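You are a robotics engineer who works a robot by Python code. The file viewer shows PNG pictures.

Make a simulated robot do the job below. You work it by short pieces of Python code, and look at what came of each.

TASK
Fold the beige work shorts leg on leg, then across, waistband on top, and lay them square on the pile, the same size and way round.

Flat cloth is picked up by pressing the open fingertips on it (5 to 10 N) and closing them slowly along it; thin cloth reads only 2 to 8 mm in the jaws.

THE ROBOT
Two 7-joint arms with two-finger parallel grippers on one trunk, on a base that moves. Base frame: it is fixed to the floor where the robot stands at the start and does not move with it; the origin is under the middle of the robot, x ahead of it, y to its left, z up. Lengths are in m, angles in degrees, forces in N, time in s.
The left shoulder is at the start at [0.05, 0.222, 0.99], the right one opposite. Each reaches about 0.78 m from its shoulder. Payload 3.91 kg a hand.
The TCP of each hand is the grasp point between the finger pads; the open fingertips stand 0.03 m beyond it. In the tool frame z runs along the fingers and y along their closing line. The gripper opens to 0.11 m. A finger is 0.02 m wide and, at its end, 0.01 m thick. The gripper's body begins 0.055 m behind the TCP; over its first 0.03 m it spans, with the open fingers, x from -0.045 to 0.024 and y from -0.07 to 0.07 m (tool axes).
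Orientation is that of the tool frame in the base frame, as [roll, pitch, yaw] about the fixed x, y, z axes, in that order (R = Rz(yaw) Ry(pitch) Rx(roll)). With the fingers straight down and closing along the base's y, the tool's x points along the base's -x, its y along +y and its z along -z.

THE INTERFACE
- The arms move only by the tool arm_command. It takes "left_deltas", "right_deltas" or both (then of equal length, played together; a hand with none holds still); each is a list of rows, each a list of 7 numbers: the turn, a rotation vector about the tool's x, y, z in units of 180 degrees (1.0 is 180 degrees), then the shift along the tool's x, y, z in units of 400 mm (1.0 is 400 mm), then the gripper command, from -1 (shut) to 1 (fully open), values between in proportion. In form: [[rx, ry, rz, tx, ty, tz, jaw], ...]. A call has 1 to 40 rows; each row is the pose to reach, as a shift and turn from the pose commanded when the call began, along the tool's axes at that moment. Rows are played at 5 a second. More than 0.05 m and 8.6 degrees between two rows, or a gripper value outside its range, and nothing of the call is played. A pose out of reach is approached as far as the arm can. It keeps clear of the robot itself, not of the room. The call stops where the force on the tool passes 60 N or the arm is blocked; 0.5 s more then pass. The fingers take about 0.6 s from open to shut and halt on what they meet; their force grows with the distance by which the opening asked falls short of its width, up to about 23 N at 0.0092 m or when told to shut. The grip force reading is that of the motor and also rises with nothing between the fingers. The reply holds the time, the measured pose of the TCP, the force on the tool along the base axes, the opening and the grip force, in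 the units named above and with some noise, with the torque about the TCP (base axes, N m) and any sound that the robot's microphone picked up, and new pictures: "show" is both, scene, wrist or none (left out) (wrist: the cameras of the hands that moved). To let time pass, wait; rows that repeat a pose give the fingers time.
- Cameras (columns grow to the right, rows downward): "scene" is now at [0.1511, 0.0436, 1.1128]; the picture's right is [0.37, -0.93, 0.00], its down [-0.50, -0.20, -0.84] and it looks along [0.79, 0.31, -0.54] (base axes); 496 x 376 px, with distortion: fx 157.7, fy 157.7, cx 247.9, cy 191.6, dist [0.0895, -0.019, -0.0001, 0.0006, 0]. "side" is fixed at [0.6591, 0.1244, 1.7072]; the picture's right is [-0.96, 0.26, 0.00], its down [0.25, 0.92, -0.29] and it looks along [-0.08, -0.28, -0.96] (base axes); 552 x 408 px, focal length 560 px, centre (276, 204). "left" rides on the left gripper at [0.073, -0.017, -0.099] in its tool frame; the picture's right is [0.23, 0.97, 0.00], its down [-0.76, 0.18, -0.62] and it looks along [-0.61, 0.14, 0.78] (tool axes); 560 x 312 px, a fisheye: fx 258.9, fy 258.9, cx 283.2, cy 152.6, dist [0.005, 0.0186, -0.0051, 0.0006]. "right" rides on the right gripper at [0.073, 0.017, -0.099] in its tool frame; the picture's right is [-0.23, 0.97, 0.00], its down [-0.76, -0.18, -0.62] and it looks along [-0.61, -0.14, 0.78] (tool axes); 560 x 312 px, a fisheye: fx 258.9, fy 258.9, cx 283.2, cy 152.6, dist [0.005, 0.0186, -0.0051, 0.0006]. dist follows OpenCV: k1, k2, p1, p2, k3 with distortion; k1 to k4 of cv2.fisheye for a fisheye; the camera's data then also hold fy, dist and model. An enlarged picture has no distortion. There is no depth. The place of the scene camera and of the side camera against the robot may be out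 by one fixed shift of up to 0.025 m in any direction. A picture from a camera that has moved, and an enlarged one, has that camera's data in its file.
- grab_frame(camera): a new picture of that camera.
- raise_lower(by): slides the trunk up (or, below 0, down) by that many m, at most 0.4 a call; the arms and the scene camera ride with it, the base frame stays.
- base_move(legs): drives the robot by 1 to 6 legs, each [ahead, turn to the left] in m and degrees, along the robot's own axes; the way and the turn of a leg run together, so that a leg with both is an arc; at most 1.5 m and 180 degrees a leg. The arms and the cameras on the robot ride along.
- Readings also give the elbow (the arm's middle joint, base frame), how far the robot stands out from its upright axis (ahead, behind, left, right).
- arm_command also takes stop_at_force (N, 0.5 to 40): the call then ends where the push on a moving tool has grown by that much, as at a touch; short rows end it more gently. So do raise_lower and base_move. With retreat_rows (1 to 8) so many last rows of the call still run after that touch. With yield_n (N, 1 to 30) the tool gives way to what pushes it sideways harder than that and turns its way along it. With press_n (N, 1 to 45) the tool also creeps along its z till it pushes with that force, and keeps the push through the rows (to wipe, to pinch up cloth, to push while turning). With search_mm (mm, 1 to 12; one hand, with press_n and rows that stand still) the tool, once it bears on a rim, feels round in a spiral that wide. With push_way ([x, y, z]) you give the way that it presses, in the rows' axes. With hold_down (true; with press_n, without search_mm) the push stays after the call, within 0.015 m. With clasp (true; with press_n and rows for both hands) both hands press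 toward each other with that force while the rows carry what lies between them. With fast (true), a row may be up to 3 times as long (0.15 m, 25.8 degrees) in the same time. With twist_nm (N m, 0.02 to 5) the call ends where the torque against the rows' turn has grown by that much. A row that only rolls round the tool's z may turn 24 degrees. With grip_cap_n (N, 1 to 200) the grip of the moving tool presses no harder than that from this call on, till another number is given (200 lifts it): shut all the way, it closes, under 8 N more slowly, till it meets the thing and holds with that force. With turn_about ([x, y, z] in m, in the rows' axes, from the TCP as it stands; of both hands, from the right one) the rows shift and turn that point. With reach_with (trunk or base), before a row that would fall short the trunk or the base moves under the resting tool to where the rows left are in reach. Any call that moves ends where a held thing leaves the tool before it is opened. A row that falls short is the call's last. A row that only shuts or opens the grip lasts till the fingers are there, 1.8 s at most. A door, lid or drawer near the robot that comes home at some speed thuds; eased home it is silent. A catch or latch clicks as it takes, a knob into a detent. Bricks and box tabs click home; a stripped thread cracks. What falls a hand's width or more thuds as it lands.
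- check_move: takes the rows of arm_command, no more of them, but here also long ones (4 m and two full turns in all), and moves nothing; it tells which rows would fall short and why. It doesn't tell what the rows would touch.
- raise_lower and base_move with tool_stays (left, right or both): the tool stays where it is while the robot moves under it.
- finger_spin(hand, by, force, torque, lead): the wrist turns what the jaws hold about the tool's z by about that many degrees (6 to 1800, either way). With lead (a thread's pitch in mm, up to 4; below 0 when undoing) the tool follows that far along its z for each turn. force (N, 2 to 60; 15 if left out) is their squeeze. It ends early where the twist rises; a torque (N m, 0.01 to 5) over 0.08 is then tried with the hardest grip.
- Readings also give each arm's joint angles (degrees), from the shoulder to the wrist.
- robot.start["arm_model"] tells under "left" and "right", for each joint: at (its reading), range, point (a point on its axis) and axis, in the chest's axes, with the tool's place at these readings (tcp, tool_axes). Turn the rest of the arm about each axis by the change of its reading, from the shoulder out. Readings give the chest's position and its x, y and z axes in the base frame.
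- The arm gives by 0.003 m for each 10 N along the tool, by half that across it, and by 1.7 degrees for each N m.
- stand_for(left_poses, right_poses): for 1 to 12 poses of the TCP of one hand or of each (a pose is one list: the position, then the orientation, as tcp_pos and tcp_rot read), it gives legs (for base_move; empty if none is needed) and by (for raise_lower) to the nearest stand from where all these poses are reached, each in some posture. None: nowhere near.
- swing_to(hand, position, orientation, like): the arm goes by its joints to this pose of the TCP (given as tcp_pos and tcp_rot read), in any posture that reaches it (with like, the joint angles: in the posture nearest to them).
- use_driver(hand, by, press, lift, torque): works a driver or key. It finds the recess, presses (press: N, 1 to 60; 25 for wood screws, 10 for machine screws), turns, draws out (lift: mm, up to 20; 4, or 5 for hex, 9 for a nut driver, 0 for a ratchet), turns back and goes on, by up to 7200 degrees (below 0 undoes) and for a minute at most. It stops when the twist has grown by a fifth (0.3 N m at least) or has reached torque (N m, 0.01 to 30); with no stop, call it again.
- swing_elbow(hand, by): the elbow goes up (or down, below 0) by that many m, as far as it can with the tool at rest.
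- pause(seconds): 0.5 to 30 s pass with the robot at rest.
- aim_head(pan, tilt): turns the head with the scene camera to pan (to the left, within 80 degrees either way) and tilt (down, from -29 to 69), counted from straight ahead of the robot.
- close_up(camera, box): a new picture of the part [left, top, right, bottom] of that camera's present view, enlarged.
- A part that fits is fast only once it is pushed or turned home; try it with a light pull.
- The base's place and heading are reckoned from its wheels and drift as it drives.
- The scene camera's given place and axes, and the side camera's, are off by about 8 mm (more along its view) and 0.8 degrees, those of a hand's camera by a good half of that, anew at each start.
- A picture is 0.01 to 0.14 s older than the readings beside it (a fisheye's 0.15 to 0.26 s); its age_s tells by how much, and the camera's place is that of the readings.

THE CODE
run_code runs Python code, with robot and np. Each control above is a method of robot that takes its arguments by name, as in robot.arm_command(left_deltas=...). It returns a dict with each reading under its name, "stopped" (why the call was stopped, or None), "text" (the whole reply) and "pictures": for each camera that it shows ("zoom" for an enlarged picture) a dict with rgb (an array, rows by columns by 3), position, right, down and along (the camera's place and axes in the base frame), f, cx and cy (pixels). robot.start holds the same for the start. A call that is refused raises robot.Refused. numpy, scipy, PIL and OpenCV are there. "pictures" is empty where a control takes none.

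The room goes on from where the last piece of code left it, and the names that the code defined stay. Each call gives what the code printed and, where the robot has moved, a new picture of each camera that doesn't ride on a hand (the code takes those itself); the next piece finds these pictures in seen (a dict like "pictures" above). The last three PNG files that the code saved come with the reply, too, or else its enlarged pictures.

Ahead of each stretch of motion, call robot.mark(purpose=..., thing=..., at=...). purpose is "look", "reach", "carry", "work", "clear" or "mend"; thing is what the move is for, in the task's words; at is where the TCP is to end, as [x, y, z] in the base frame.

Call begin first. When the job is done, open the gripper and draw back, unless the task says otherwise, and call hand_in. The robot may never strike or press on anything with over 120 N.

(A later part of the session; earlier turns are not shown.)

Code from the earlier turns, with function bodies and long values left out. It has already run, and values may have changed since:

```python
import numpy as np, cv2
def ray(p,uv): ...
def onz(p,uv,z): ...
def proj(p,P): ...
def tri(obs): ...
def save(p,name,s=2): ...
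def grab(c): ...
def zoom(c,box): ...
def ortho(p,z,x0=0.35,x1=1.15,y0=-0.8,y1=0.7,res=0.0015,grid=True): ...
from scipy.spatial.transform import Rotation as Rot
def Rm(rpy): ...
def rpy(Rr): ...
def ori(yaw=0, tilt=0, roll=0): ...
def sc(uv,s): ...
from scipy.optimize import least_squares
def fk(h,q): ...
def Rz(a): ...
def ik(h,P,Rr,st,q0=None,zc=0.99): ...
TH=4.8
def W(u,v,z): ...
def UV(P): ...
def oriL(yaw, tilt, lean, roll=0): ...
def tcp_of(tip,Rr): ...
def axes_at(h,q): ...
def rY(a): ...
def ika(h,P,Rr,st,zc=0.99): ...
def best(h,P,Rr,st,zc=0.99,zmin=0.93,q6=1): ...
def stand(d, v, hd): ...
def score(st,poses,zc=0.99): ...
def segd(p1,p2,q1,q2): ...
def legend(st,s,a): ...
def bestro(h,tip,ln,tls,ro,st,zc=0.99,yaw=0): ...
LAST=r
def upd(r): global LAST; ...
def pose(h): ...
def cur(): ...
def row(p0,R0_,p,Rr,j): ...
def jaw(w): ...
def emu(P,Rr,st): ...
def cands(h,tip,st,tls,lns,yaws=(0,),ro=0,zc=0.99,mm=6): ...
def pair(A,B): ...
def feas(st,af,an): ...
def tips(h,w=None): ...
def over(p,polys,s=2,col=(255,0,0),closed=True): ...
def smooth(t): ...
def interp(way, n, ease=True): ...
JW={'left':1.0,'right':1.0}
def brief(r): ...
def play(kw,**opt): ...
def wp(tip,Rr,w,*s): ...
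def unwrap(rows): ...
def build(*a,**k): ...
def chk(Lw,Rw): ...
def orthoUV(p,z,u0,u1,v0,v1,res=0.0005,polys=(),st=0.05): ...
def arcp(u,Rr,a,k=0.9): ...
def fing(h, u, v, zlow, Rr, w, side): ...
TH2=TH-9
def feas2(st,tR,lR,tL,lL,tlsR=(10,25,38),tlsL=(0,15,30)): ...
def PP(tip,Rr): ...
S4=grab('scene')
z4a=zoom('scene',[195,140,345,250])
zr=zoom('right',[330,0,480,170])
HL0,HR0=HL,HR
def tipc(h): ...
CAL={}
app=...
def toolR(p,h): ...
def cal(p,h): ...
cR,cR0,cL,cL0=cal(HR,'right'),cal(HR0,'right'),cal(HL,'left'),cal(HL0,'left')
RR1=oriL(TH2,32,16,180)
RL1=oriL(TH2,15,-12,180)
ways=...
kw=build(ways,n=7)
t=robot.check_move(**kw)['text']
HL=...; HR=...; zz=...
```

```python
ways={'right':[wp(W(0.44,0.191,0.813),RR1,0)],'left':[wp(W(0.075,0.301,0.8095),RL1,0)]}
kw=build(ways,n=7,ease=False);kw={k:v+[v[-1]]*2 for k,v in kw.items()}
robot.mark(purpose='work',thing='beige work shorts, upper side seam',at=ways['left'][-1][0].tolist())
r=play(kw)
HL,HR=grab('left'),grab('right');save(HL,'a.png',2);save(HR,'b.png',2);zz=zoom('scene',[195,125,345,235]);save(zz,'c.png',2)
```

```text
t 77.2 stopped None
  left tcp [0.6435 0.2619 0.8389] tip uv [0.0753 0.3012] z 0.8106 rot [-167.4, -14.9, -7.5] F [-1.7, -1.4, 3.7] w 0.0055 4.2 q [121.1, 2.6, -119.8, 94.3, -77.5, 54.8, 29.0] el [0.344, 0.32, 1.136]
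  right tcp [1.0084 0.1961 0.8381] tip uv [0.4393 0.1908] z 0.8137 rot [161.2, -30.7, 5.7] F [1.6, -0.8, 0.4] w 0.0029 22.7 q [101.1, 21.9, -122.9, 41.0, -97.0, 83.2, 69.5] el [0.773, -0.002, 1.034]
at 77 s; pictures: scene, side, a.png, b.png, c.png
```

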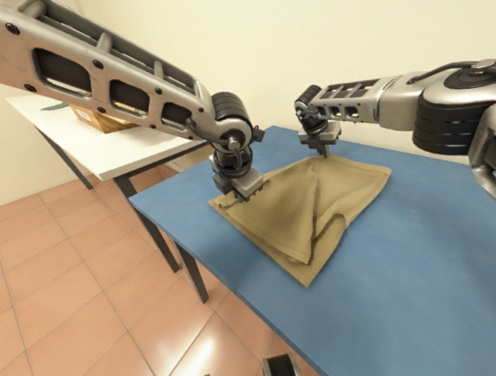

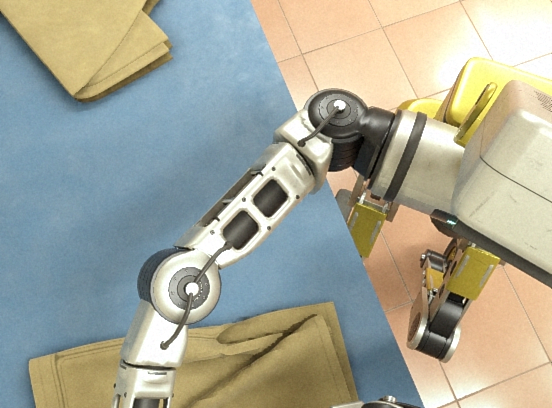

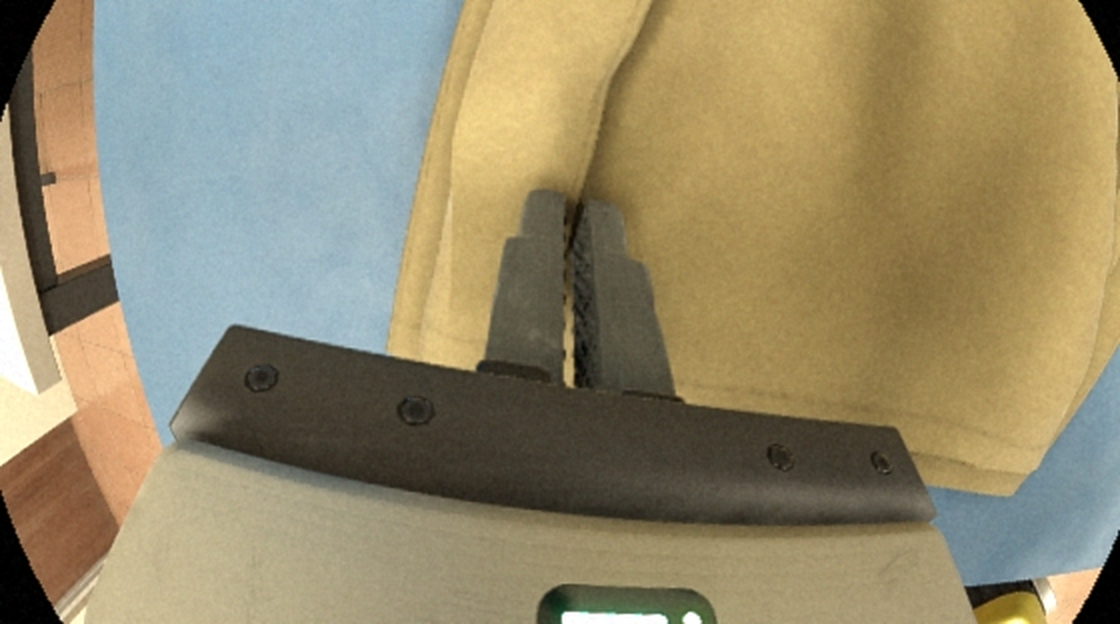

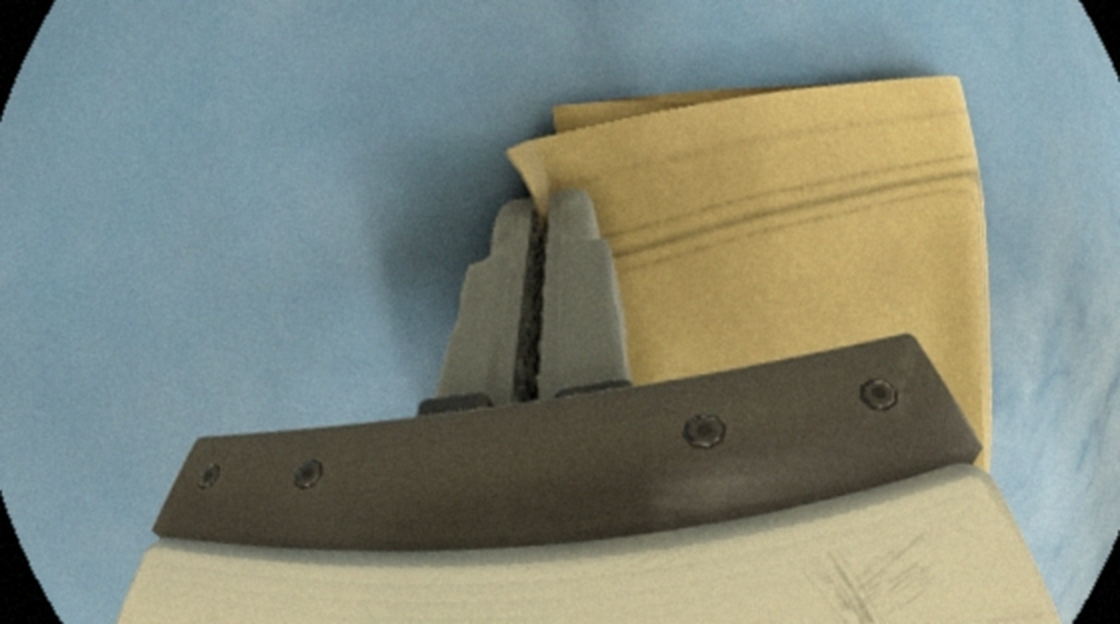

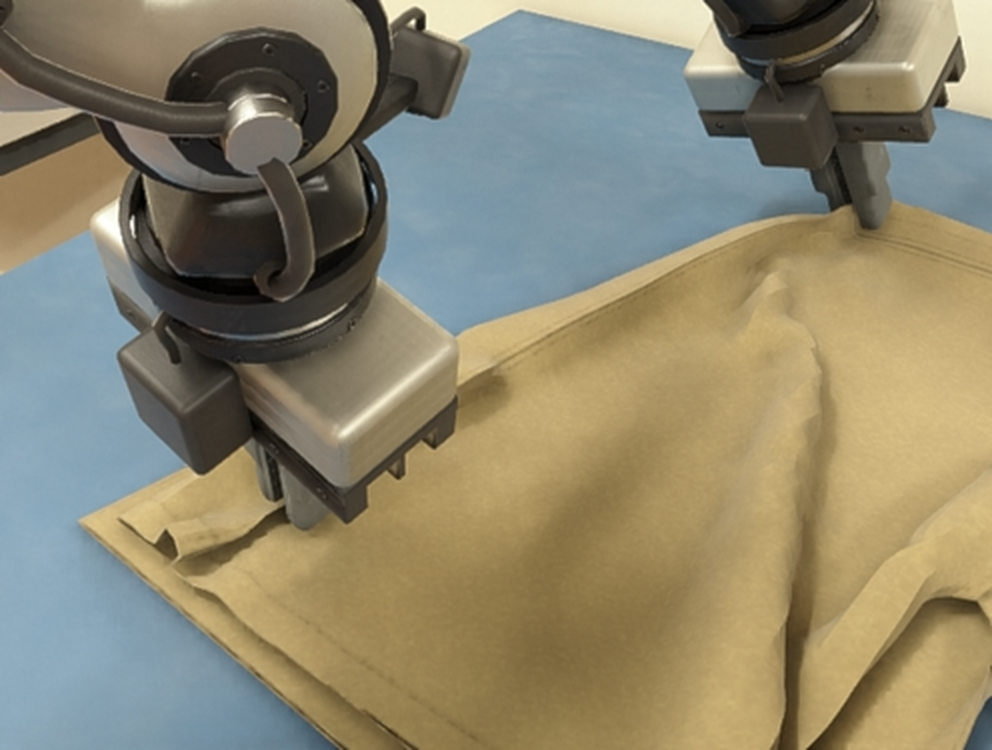

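```python
GA=-7.6;GO=np.array([-0.037,0.0435]);TH2=TH+GA
def G(a,b,z):
    c_,s_=np.cos(np.radians(GA)),np.sin(np.radians(GA));return W(GO[0]+a*c_-b*s_,GO[1]+a*s_+b*c_,z)
def ga(a,R_,ang): return G(a,R_*np.cos(np.radians(ang)),0.808+R_*np.sin(np.radians(ang)))
for lnL in (25,35):
    ways={'right':[wp(ga(0.453,0.2,22),oriL(TH2,35,16,180),0,0.33),wp(ga(0.453,0.185,48),oriL(TH2,38,12,180),0,0.66),wp(ga(0.453,0.172,74),oriL(TH2,42,6,180),0,1)],
      'left':[wp(ga(0.073,0.283,22),oriL(TH2,15,5,180),0,0.33),wp(ga(0.071,0.286,48),oriL(TH2,15,20,180),0,0.66),wp(ga(0.071,0.283,72),oriL(TH2,15,lnL,180),0,1)]}
    kw=build(ways,n=16);t=robot.check_move(**kw)['text'];print(t)
    if 'every row' in t: break
if 'every row' in t:
    robot.mark(purpose='work',thing='beige work shorts, leg on leg',at=ways['left'][-1][0].tolist())
    r=play(kw)
    HL,HR=grab('left'),grab('right');save(HL,'a.png',2);save(HR,'b.png',2);zz=zoom('scene',[180,60,440,295]);save(zz,'c.png',2)
```

```text
every row is in reach
t 80.9 stopped None
  left tcp [0.6309 0.0975 1.1016] tip uv [0.0461 0.1205] z 1.0753 rot [154.3, -13.2, 3.6] F [-0.5, 1.5, -1.0] w 0.002 23.0 q [132.1, 0.7, -89.3, 71.9, -33.0, 79.5, 26.2] el [0.329, 0.282, 1.191]
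  right tcp [0.9961 0.0291 0.994 ] tip uv [0.4179 0.0299] z 0.9717 rot [172.4, -41.5, 1.9] F [1.3, -2.5, -0.5] w 0.0029 22.6 q [135.1, 61.3, -123.0, 93.6, -111.6, 93.4, 75.5] el [0.795, -0.226, 1.095]
at 82 s; pictures: scene, side, a.png, b.png, c.png
```

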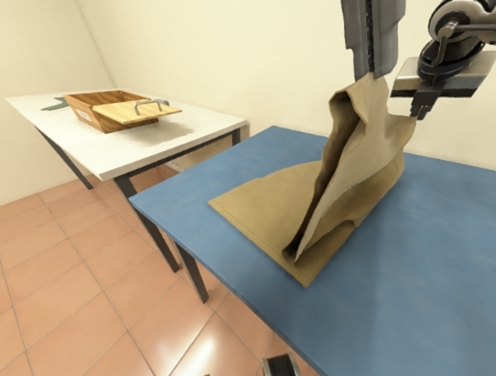

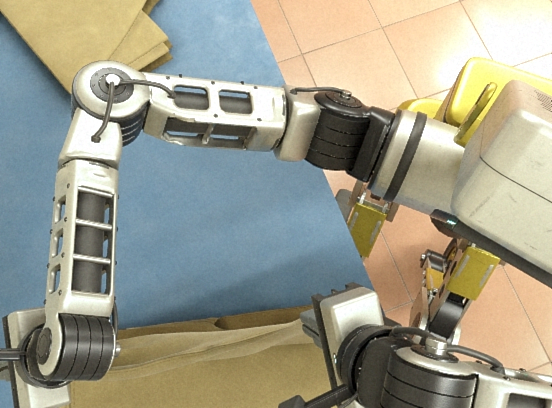

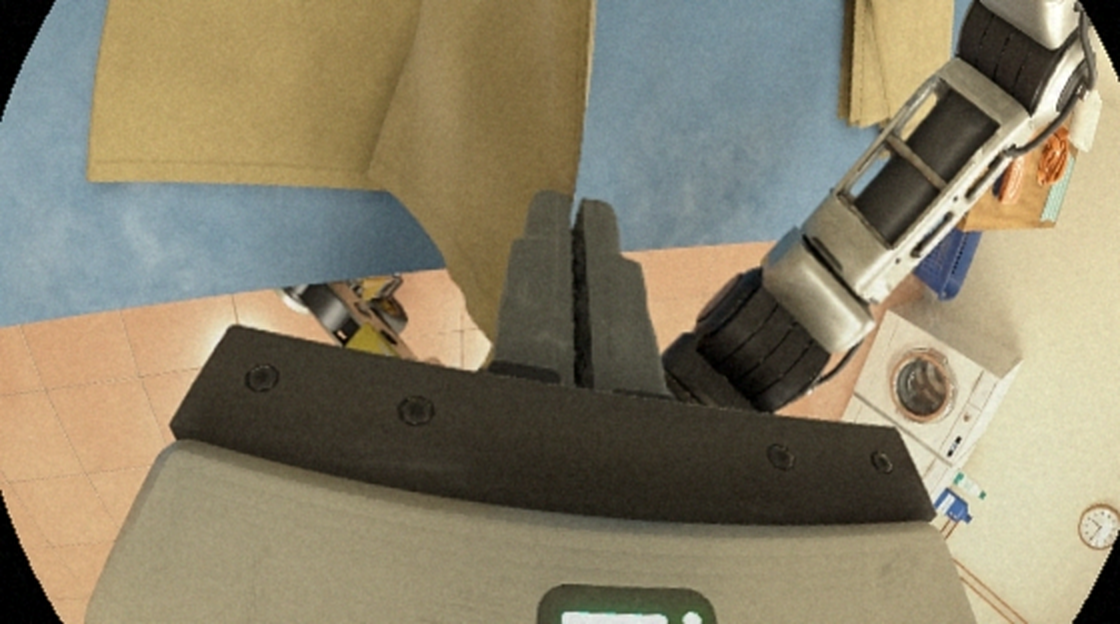

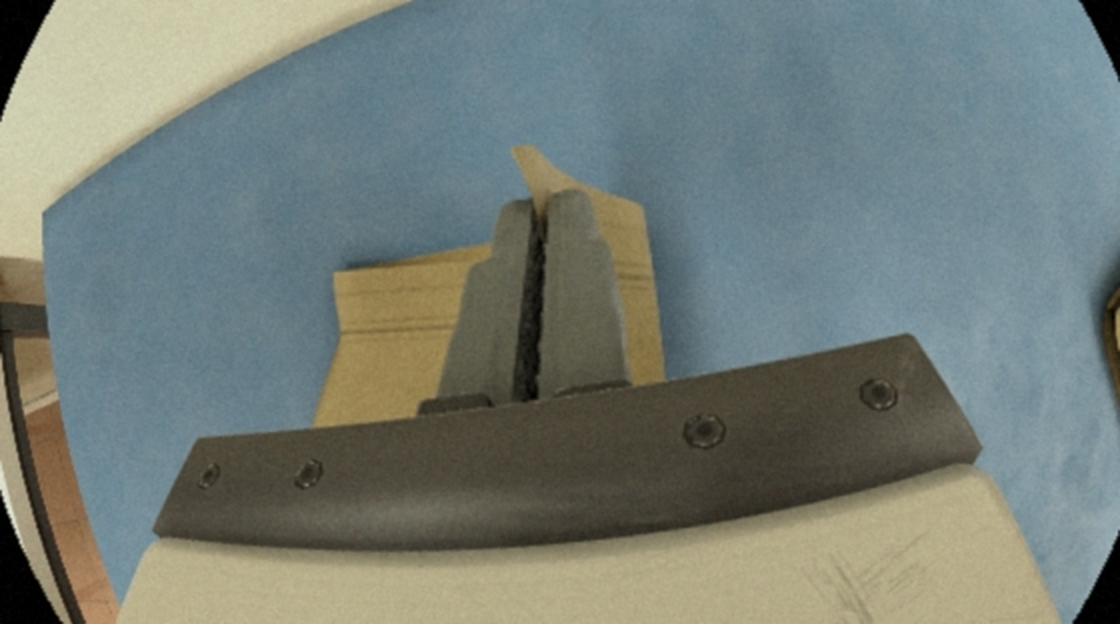

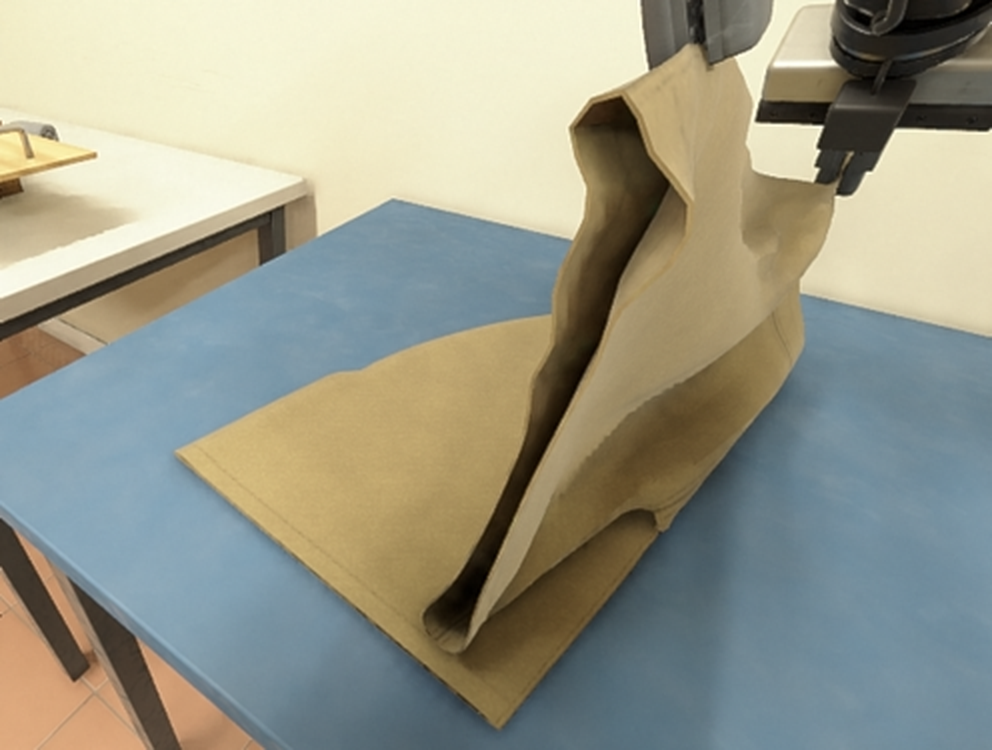

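```python
for bL,lnL,lnR in ((0.035,38,30),(0.04,35,22),(0.05,35,15)):
    ways={'right':[wp(G(0.453,0.022,0.975),oriL(TH2,42,6,180),0,0.17),wp(G(0.453,0.025,0.968),oriL(TH2,42,8,180),0,0.28),wp(G(0.453,0.10,0.915),oriL(TH2,40,lnR*0.6,180),0,0.6),wp(G(0.453,0.155,0.858),oriL(TH2,40,lnR*0.85,180),0,0.83),wp(G(0.453,0.183,0.824),oriL(TH2,40,lnR,180),0,1)],
      'left':[wp(G(0.068,bL,1.074),oriL(TH2,15,30,180),0,0.17),wp(G(0.068,bL+0.004,1.046),oriL(TH2,15,30,180),0,0.28),wp(G(0.069,0.165,0.958),oriL(TH2,15,33,180),0,0.6),wp(G(0.07,0.255,0.87),oriL(TH2,15,lnL,180),0,0.83),wp(G(0.07,0.293,0.822),oriL(TH2,15,lnL,180),0,1)]}
    kw=build(ways,n=28);t=robot.check_move(**kw)['text'];print(bL,t)
    if 'every row' in t: break
if 'every row' in t:
    robot.mark(purpose='work',thing='beige work shorts, leg on leg',at=ways['left'][-1][0].tolist())
    r=play(kw)
    HL,HR=grab('left'),grab('right');save(HL,'a.png',2);save(HR,'b.png',2);zz=zoom('scene',[195,110,410,295]);save(zz,'c.png',2)
```

```text
0.035 every row is in reach
t 89.6 stopped None
  left tcp [0.6385 0.308  0.8453] tip uv [0.0709 0.3241] z 0.8224 rot [141.2, -11.9, 6.8] F [-0.2, 2.0, -0.3] w 0.002 24.3 q [96.6, 16.4, -101.8, 65.3, -40.2, 73.6, -8.9] el [0.309, 0.386, 1.018]
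  right tcp [1.0036 0.1742 0.8437] tip uv [0.4358 0.165 ] z 0.8239 rot [142.9, -34.1, 20.4] F [2.2, -2.0, 0.7] w 0.0029 23.4 q [102.0, 22.6, -126.0, 50.0, -107.3, 89.8, 68.9] el [0.775, -0.006, 1.036]
at 90 s; pictures: scene, side, a.png, b.png, c.png
```

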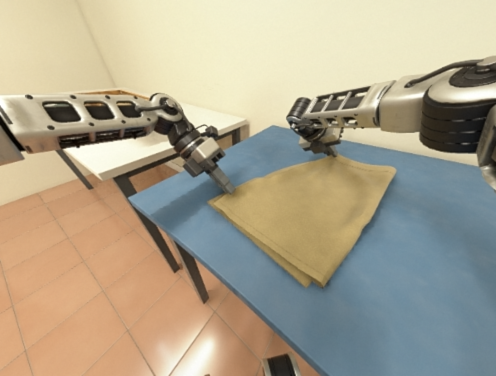

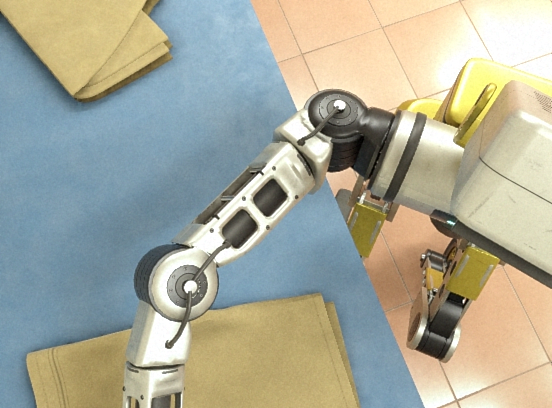

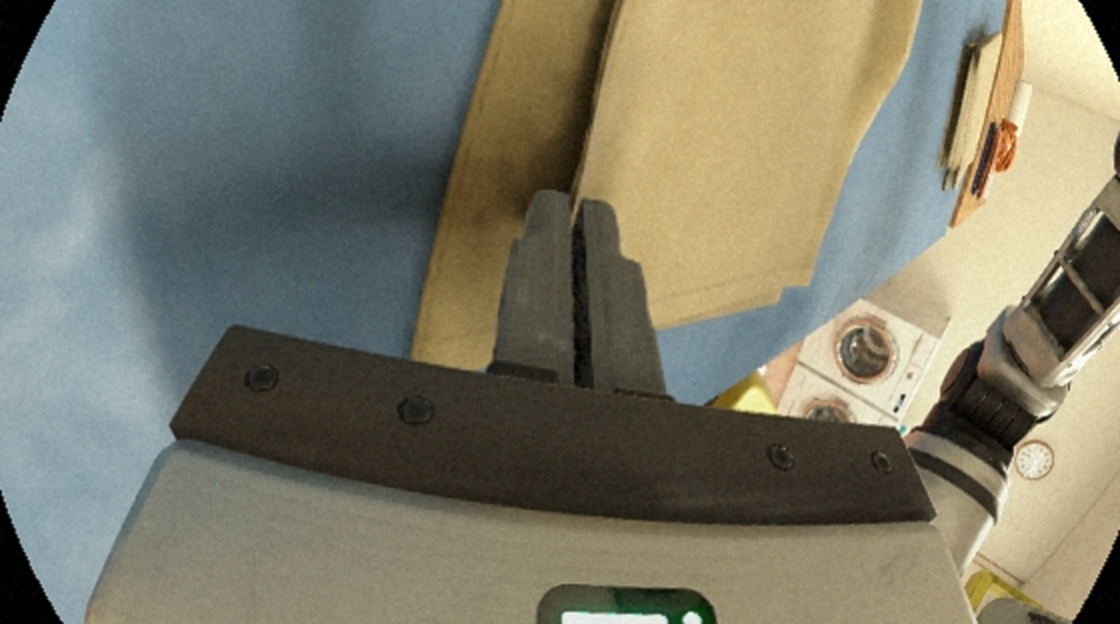

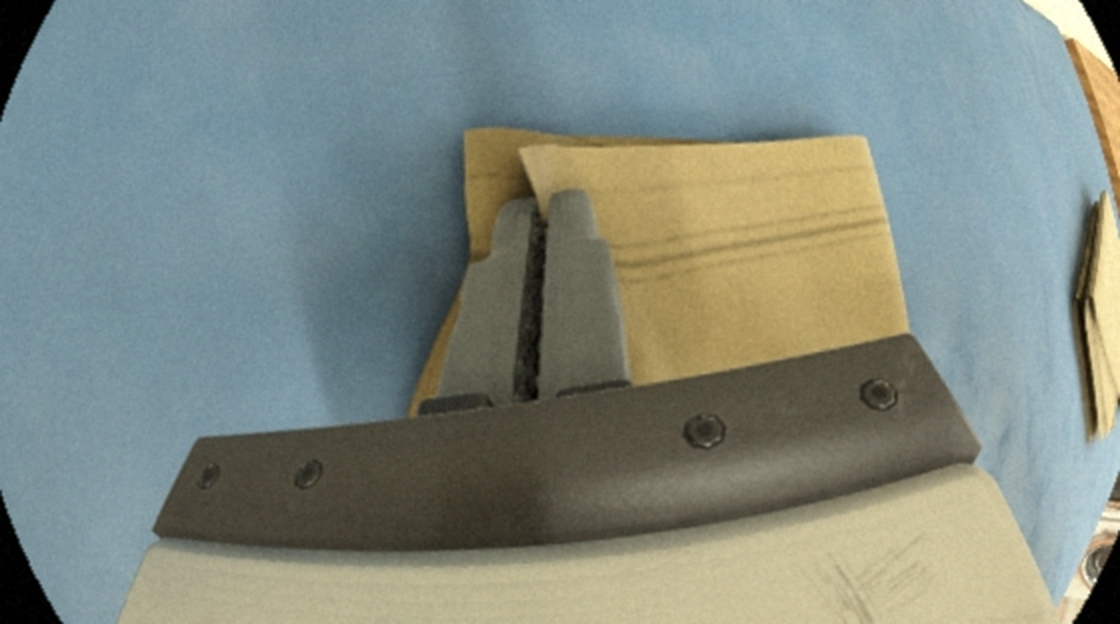

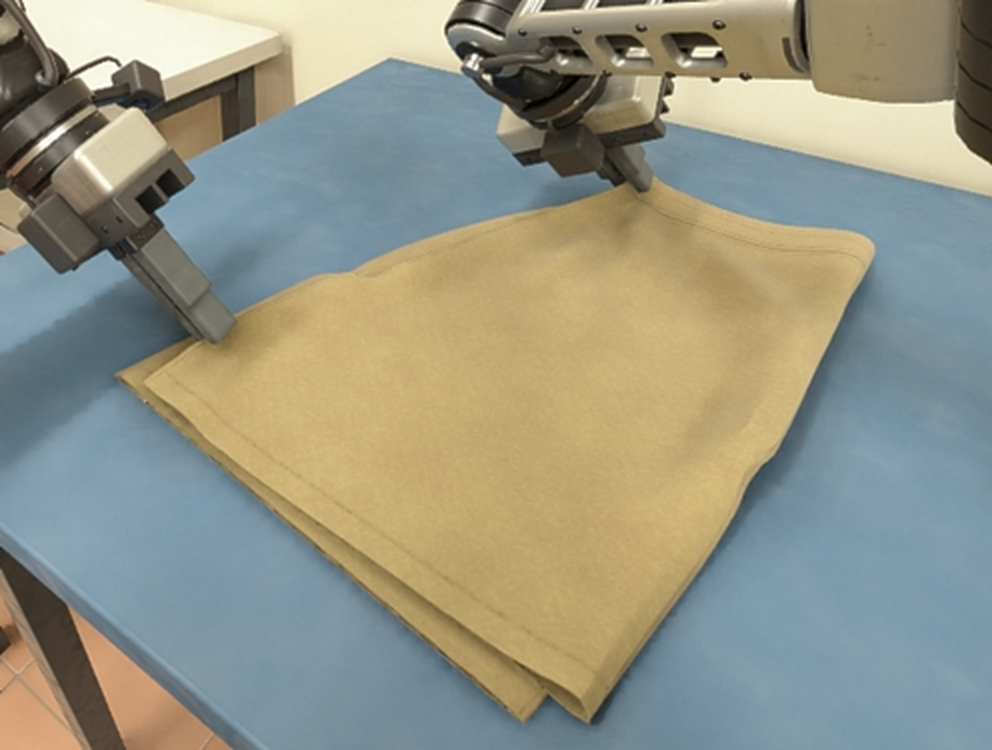

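```python
def AB(P):
    q=UV(P)-GO;c_,s_=np.cos(np.radians(GA)),np.sin(np.radians(GA));return np.stack([q[...,0]*c_+q[...,1]*s_,-q[...,0]*s_+q[...,1]*c_],-1)
cL,cR=cal(HL,'left'),cal(HR,'right')
print('lower seam (left cam)',AB(onz(cL,[sc(p,2) for p in [(412,357),(440,210),(470,100)]],0.803)).round(3))
print('upper seam',AB(onz(cL,[sc(p,2) for p in [(573,195),(597,90)]],0.824)).round(3))
print('inner corners',AB(onz(cL,[sc(p,2) for p in [(778,303),(810,286)]],0.802)).round(3),AB(onz(zz,[sc(p,2) for p in [(523,721),(590,723),(114,376)]],0.799)).round(3),AB(onz(zz,[sc(p,2) for p in [(145,382)]],0.812)).round(3))
print('waist low corner',AB(onz(cR,[sc((465,129),2)],0.808)).round(3),'upper',AB(onz(cR,[sc((518,147),2)],0.83)).round(3),'crease',AB(onz(cR,[sc((866,137),2)],0.812)).round(3))
print([AB(pose(h)[0]+0.03*pose(h)[1][:,2]).round(3) for h in ('left','right')])
```

```text
lower seam (left cam) [[0.021 0.327]
 [0.068 0.323]
 [0.099 0.32 ]]
upper seam [[0.079 0.295]
 [0.109 0.295]]
inner corners [[ 0.009  0.055]
 [ 0.018 -0.002]] [[0.008 0.042]
 [0.027 0.022]
 [0.011 0.334]] [[0.015 0.303]]
waist low corner [[0.49  0.199]] upper [[0.474 0.19 ]] crease [[0.492 0.002]]
[array([0.07 , 0.292]), array([0.453, 0.183])]
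at 90 s; pictures: none, as the robot has not moved
```

```python
ways={'right':[wp(G(0.460,0.190,0.823),oriL(TH2,40,30,180),0)],'left':[wp(G(0.066,0.316,0.821),oriL(TH2,15,38,180),0)]}
kw=build(ways,n=5);t=robot.check_move(**kw)['text'];print(t)
if 'every row' in t:
    robot.mark(purpose='work',thing='beige work shorts, leg on leg',at=ways['left'][-1][0].tolist())
    r=play(kw)
    HL,HR=grab('left'),grab('right');save(HL,'a.png',2);save(HR,'b.png',2);zz=zoom('scene',[195,110,410,295]);save(zz,'c.png',2)
```

```text
every row is in reach
t 90.9 stopped None
  left tcp [0.6365 0.332  0.844 ] tip uv [0.0706 0.348 ] z 0.8212 rot [140.9, -11.6, 6.3] F [-0.6, -2.5, 0.8] w 0.002 22.9 q [95.5, 15.5, -101.3, 58.8, -39.8, 78.3, -12.9] el [0.313, 0.385, 1.013]
  right tcp [1.0118 0.1812 0.8431] tip uv [0.4444 0.1711] z 0.8232 rot [142.7, -33.6, 20.3] F [1.1, -1.0, -0.3] w 0.0029 22.6 q [100.0, 19.9, -125.6, 42.8, -106.7, 88.8, 65.0] el [0.768, 0.007, 1.027]
at 91 s; pictures: scene, side, a.png, b.png, c.png
```

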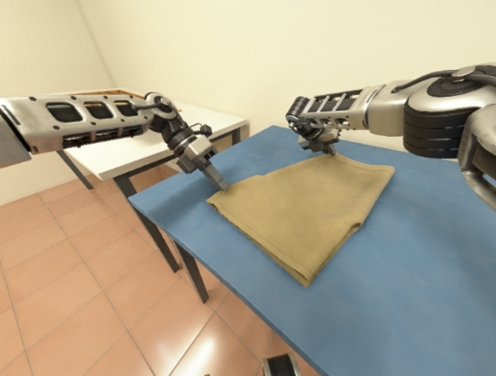

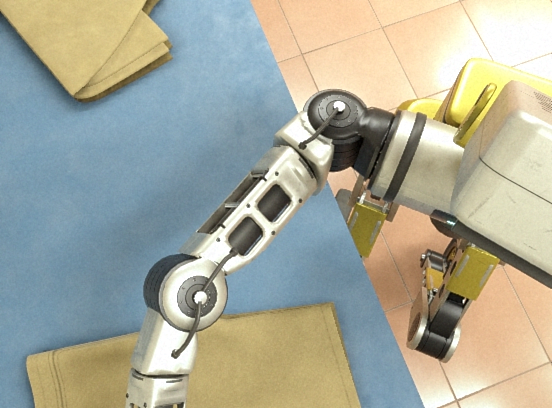

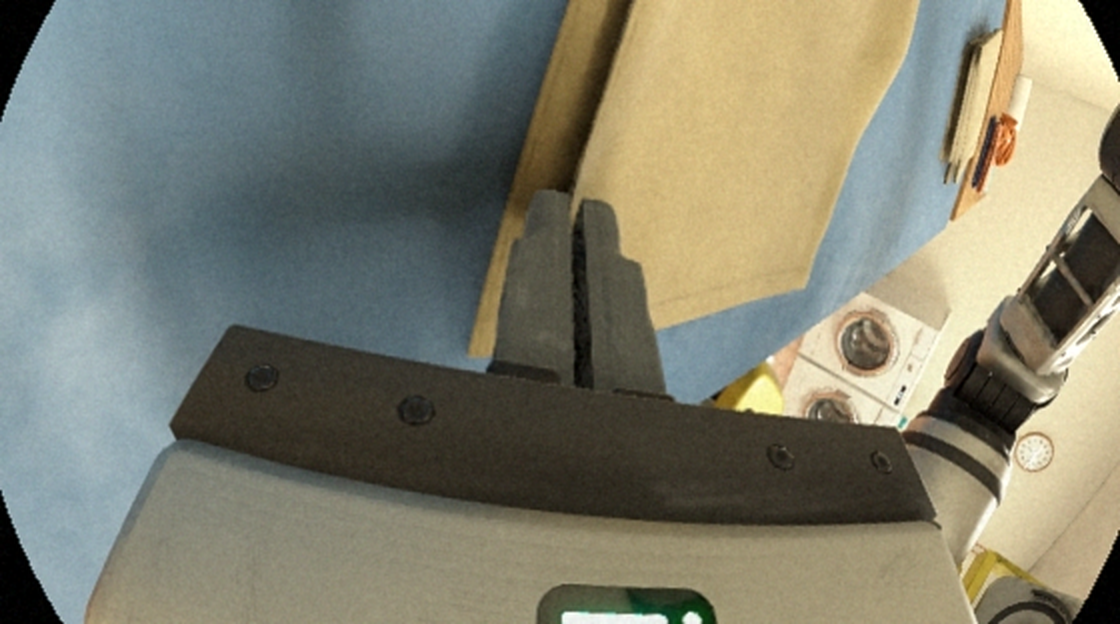

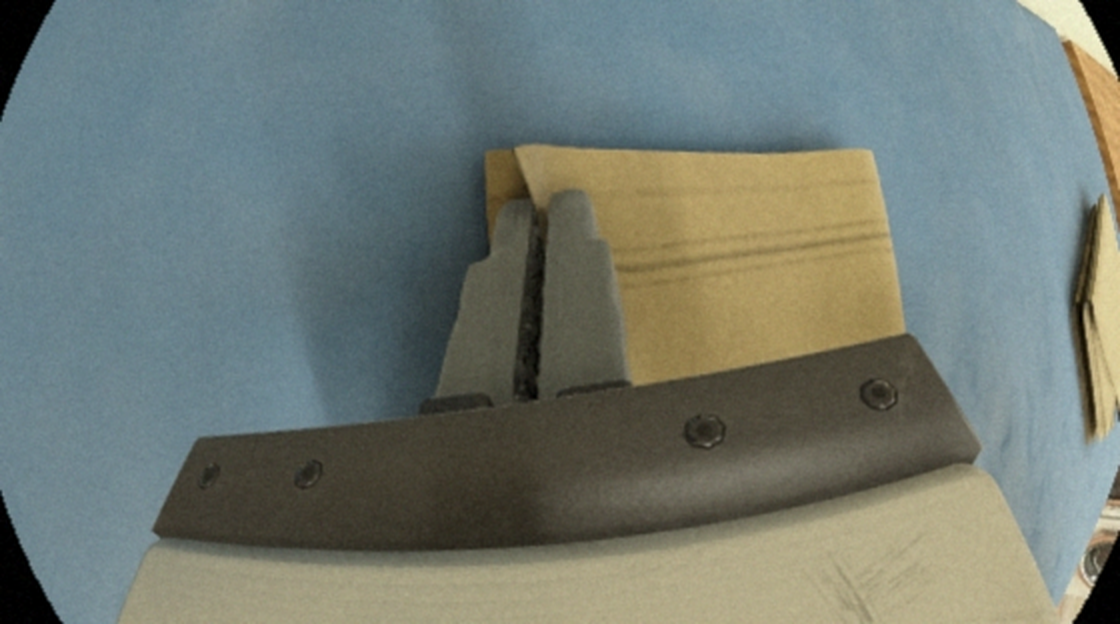

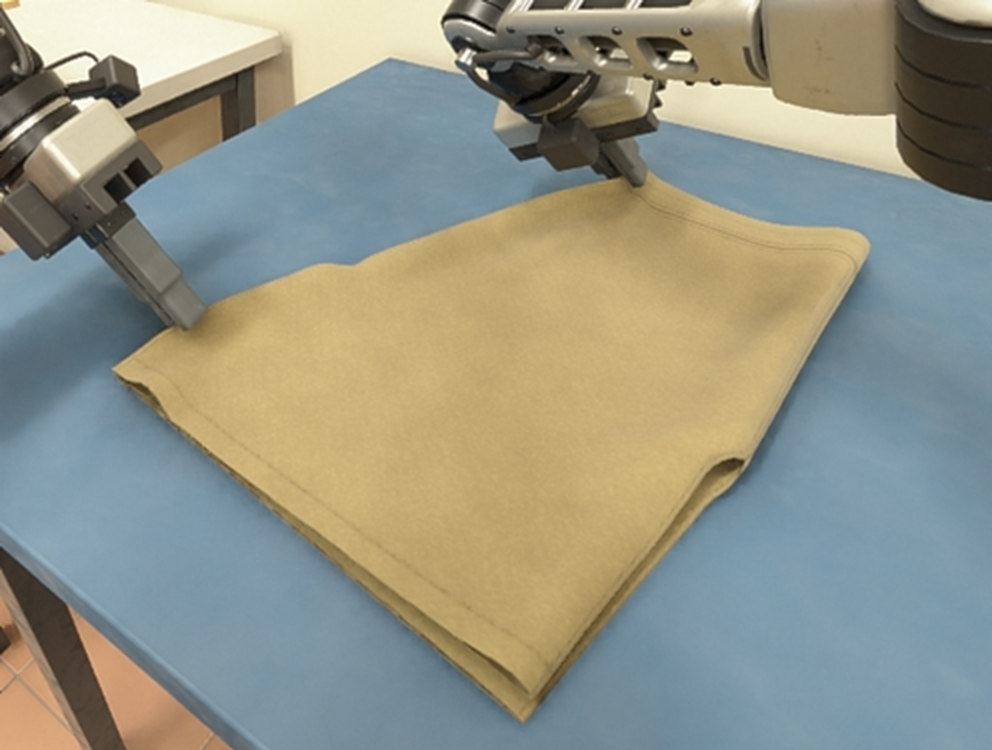

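```python
def o2(tilt,lean=0): return oriL(TH2,tilt,lean,90)
c=cur()
RLp=oriL(TH+10,10,10,180)
Lp=W(-0.12,0.40,0.95)
ways={'right':[wp(G(0.455,0.20,0.835),oriL(TH2,40,30,180),0.025,0.14),wp(G(0.445,0.20,0.875),oriL(TH2,35,24,172),0.04,0.32),wp(G(0.45,0.10,0.87),o2(0,-8),0.062,1)],
      'left':[wp(G(0.066,0.328,0.832),oriL(TH2,15,38,180),0.025,0.14),wp(G(0.06,0.36,0.87),oriL(TH2,15,35,180),0.04,0.32),wp(Lp,RLp,0.07,1)]}
kw=build(ways);t=robot.check_move(**kw)['text'];print(len(kw['left_deltas']),t)
for endo in ((30,0),(20,0),(20,15),(10,0)):
    Rw=[(G(0.445,0.2,0.875),oriL(TH2,35,24,172),c),(G(0.45,0.10,0.87),o2(0,-8),c),(G(0.45,0.10,0.8),o2(0,0),c),(G(0.36,0.10,0.94),o2(5,0),c),(G(0.2,0.10,1.0),o2(15,0),c),(G(0.06,0.10,0.93),o2(*endo),c),(G(0.005,0.10,0.82),o2(*endo),c),(G(-0.09,0.10,0.82),o2(0,0),c)]
    print(endo,chk([(Lp,RLp,c)]*len(Rw),Rw))
```

```text
18 every row is in reach
(30, 0) every row is in reach
(20, 0) every row is in reach
(20, 15) every row is in reach
(10, 0) every row is in reach
at 91 s; pictures: scene, side
```

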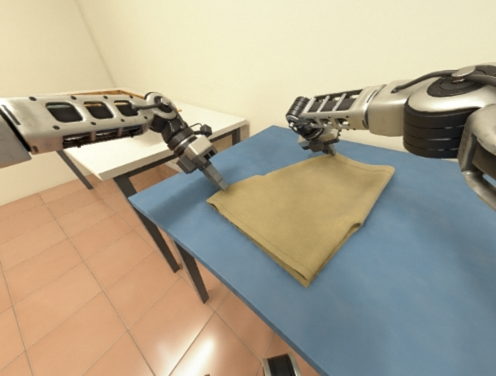

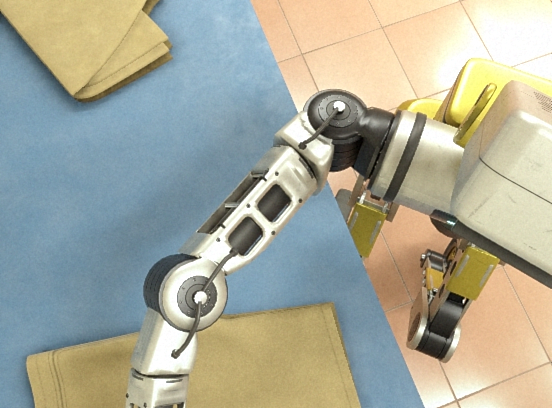

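```python
JW['left']=JW['right']=jaw(0.02)
kw=build(ways,n=19)
kw={k:[[0,0,0,0,0,0,jaw(0.02)]]+v for k,v in kw.items()}
robot.mark(purpose='reach',thing='beige work shorts, waistband',at=ways['right'][-1][0].tolist())
r=play(kw)
HL,HR=grab('left'),grab('right');cR=cal(HR,'right');zz=zoom('scene',[195,110,410,295]);save(zz,'c.png',2);save(HR,'b.png',2)
save(orthoUV(cR,0.806,0.3,0.55,-0.08,0.3,res=0.0004,polys=tips('right')),'a.png',1)
```

```text
t 95.9 stopped None
  left tcp [0.4418 0.353  0.9783] tip uv [-0.1206  0.4   ] z 0.9492 rot [169.9, -10.2, 16.6] F [-0.9, 0.0, -0.2] w 0.0708 0.1 q [131.0, 49.0, -107.9, 107.1, -55.1, 82.8, 19.9] el [0.115, 0.38, 1.123]
  right tcp [1.015  0.0744 0.8993] tip uv [0.4216 0.0827] z 0.8696 rot [-180.0, -8.3, 86.9] F [1.0, 0.0, -0.3] w 0.0629 0.0 q [110.0, 53.4, -106.8, 53.7, -75.2, 89.8, -36.5] el [0.815, -0.16, 1.051]
at 96 s; pictures: scene, side, c.png, b.png, a.png
```

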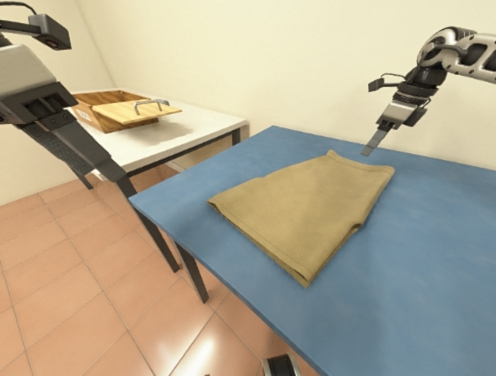

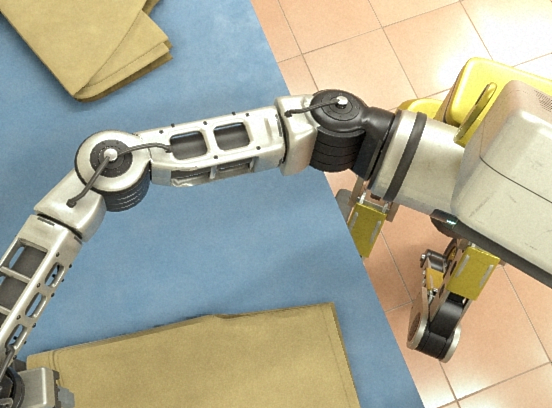

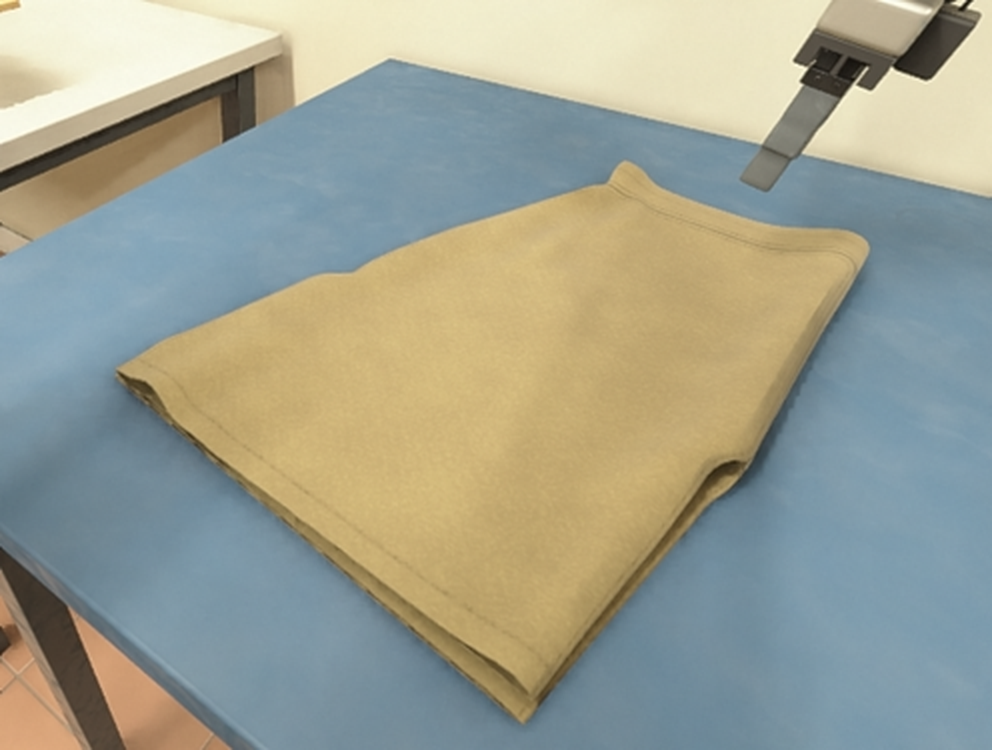

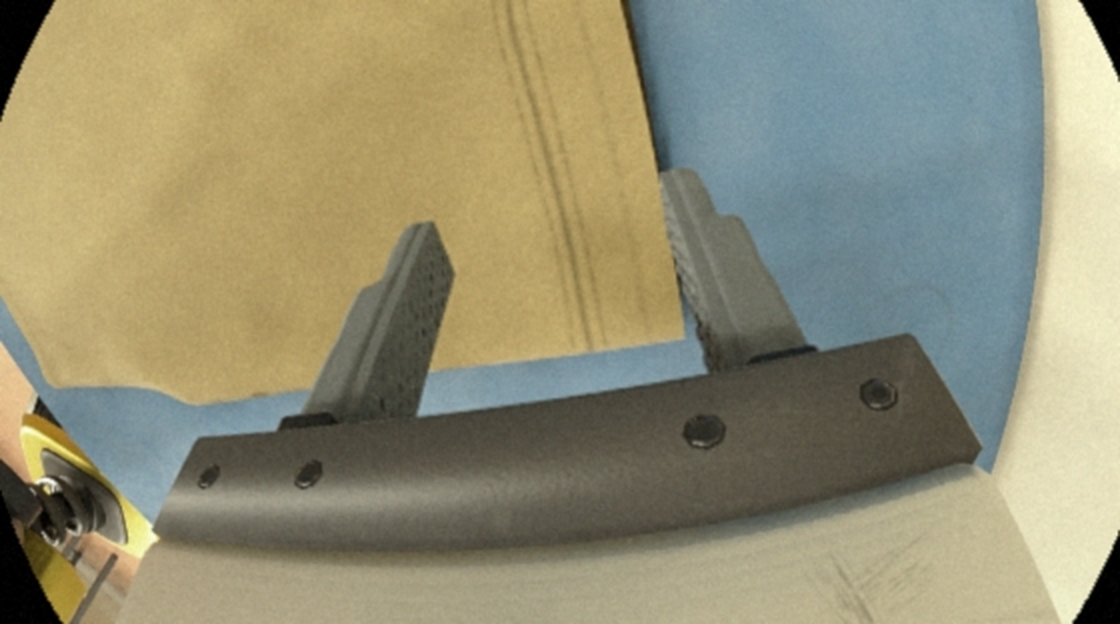

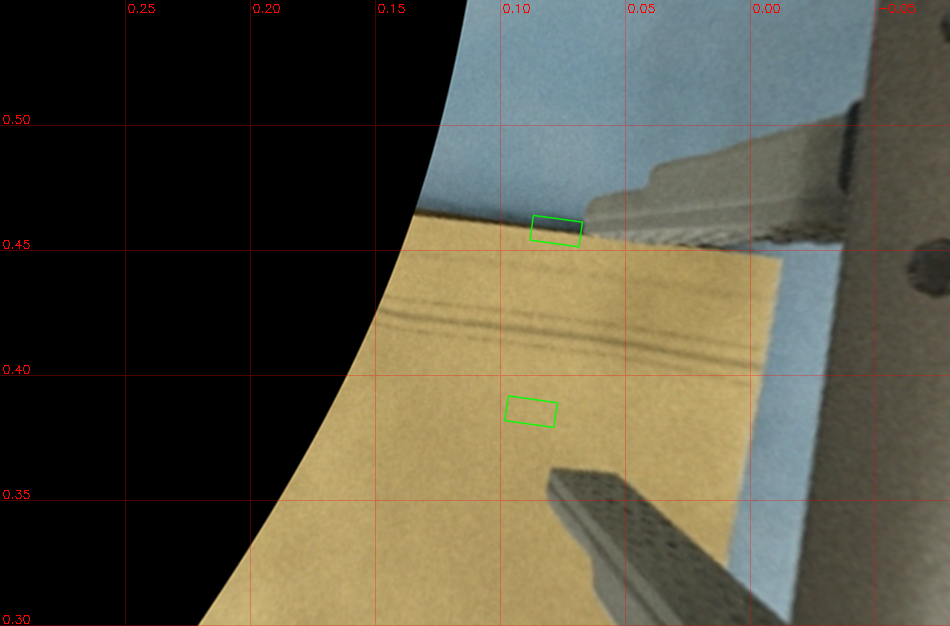

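```python
R2=o2(0,0)
robot.mark(purpose='reach',thing='beige work shorts, waistband',at=G(0.442,0.105,0.835).tolist())
r=play(build({'right':[wp(G(0.442,0.105,0.808),R2,0.063)]},n=6))
HRa=cal(grab('right'),'right')
print(AB(onz(HRa,[sc((660,120),2)],0.806)))
save(HRa,'a.png',2)
save(orthoUV(HRa,0.805,0.3,0.55,-0.08,0.3,res=0.0004,polys=tips('right')),'b.png',1)
```

```text
t 97.6 stopped None
  left tcp [0.4418 0.3531 0.9781] tip uv [-0.1207  0.4   ] z 0.9490 rot [169.9, -10.1, 16.5] F [-1.0, 0.0, 0.5] w 0.0708 0.1 q [131.0, 49.0, -107.9, 107.1, -55.1, 82.8, 19.9] el [0.115, 0.38, 1.123]
  right tcp [1.0082 0.0849 0.8381] tip uv [0.4151 0.0894] z 0.8081 rot [-179.9, 0.1, 87.2] F [2.2, 0.3, 1.4] w 0.063 0.2 q [103.2, 48.5, -109.2, 51.4, -77.4, 88.5, -34.9] el [0.817, -0.131, 1.032]
[[0.47606941 0.12780018]]
at 98 s; pictures: scene, side, a.png, b.png
```

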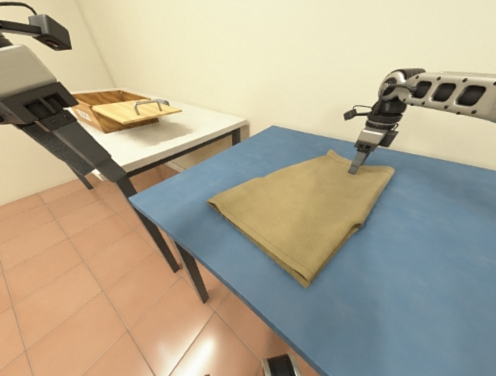

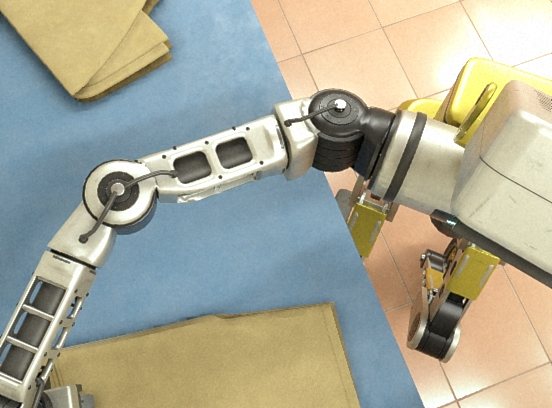

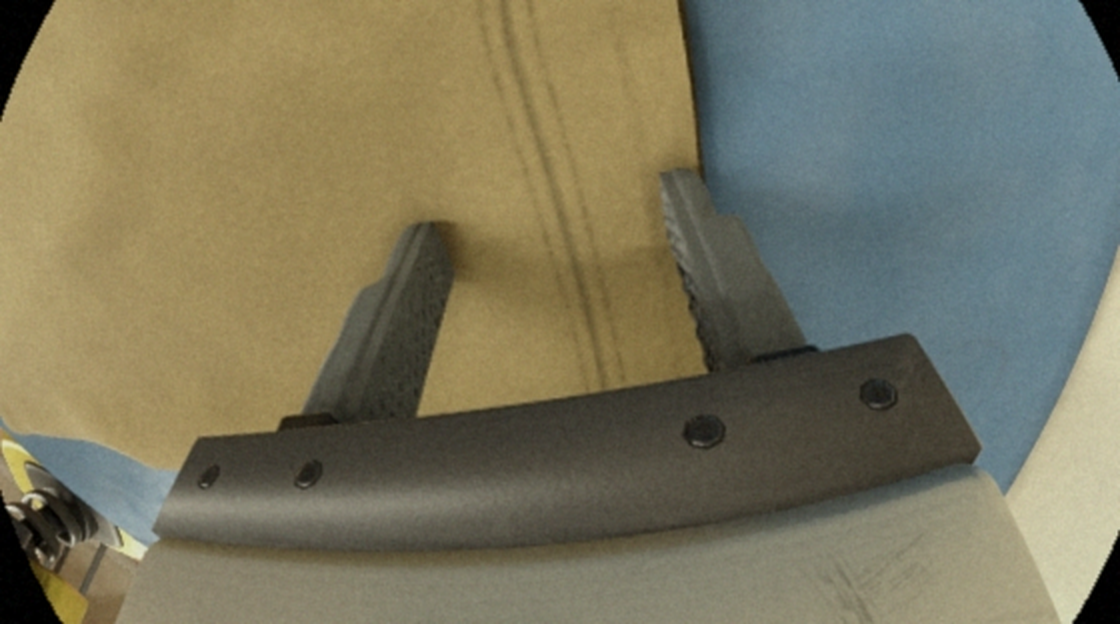

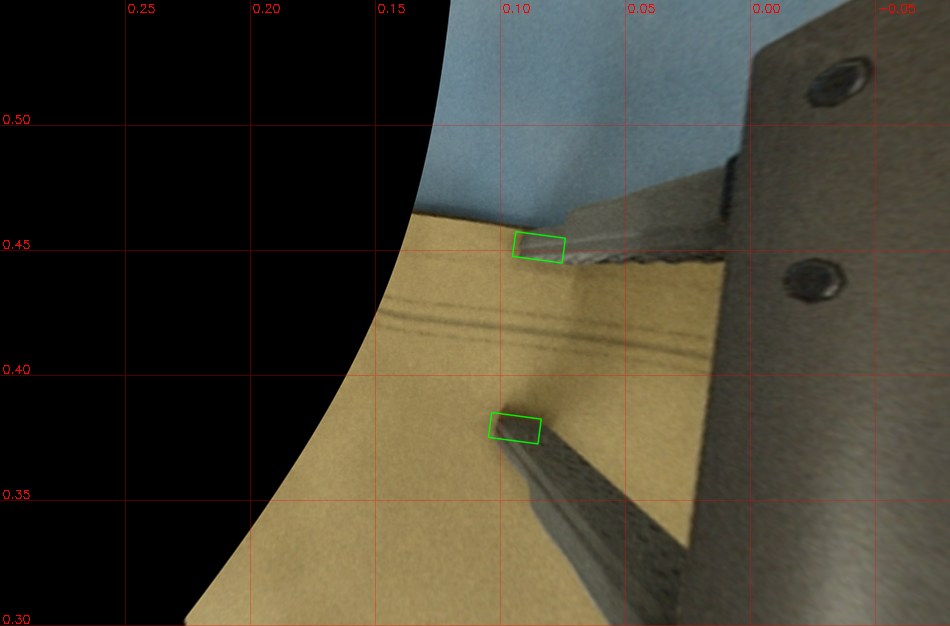

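```python
robot.mark(purpose='work',thing='beige work shorts, waistband',at=G(0.415,0.105,0.833).tolist())
rows=[[0,0,0,0,0,0,jaw(0.063)]]*4+[[0,0,0,0,-min(0.027,0.003*i)/0.4,0,jaw(0.063-0.0063*i)] for i in range(1,11)]
rows+=[rows[-1]]*3
r=play({'right_deltas':rows},press_n=8)
HR=grab('right');save(HR,'a.png',2);zz=zoom('scene',[300,115,420,205]);save(zz,'c.png',2)
```

```text
t 101.1 stopped None
  left tcp [0.4413 0.3529 0.9783] tip uv [-0.1212  0.3999] z 0.9492 rot [169.9, -10.2, 16.5] F [-1.2, -0.1, 0.2] w 0.0708 0.2 q [131.0, 49.0, -107.9, 107.1, -55.1, 82.8, 19.9] el [0.115, 0.38, 1.123]
  right tcp [0.9822 0.0864 0.8357] tip uv [0.3895 0.0933] z 0.8057 rot [179.8, -0.3, 87.1] F [2.9, -0.3, 7.1] w 0.0151 21.6 q [104.6, 52.5, -109.1, 62.5, -78.7, 87.3, -27.8] el [0.818, -0.152, 1.034]
at 101 s; pictures: scene, side, a.png, c.png
```

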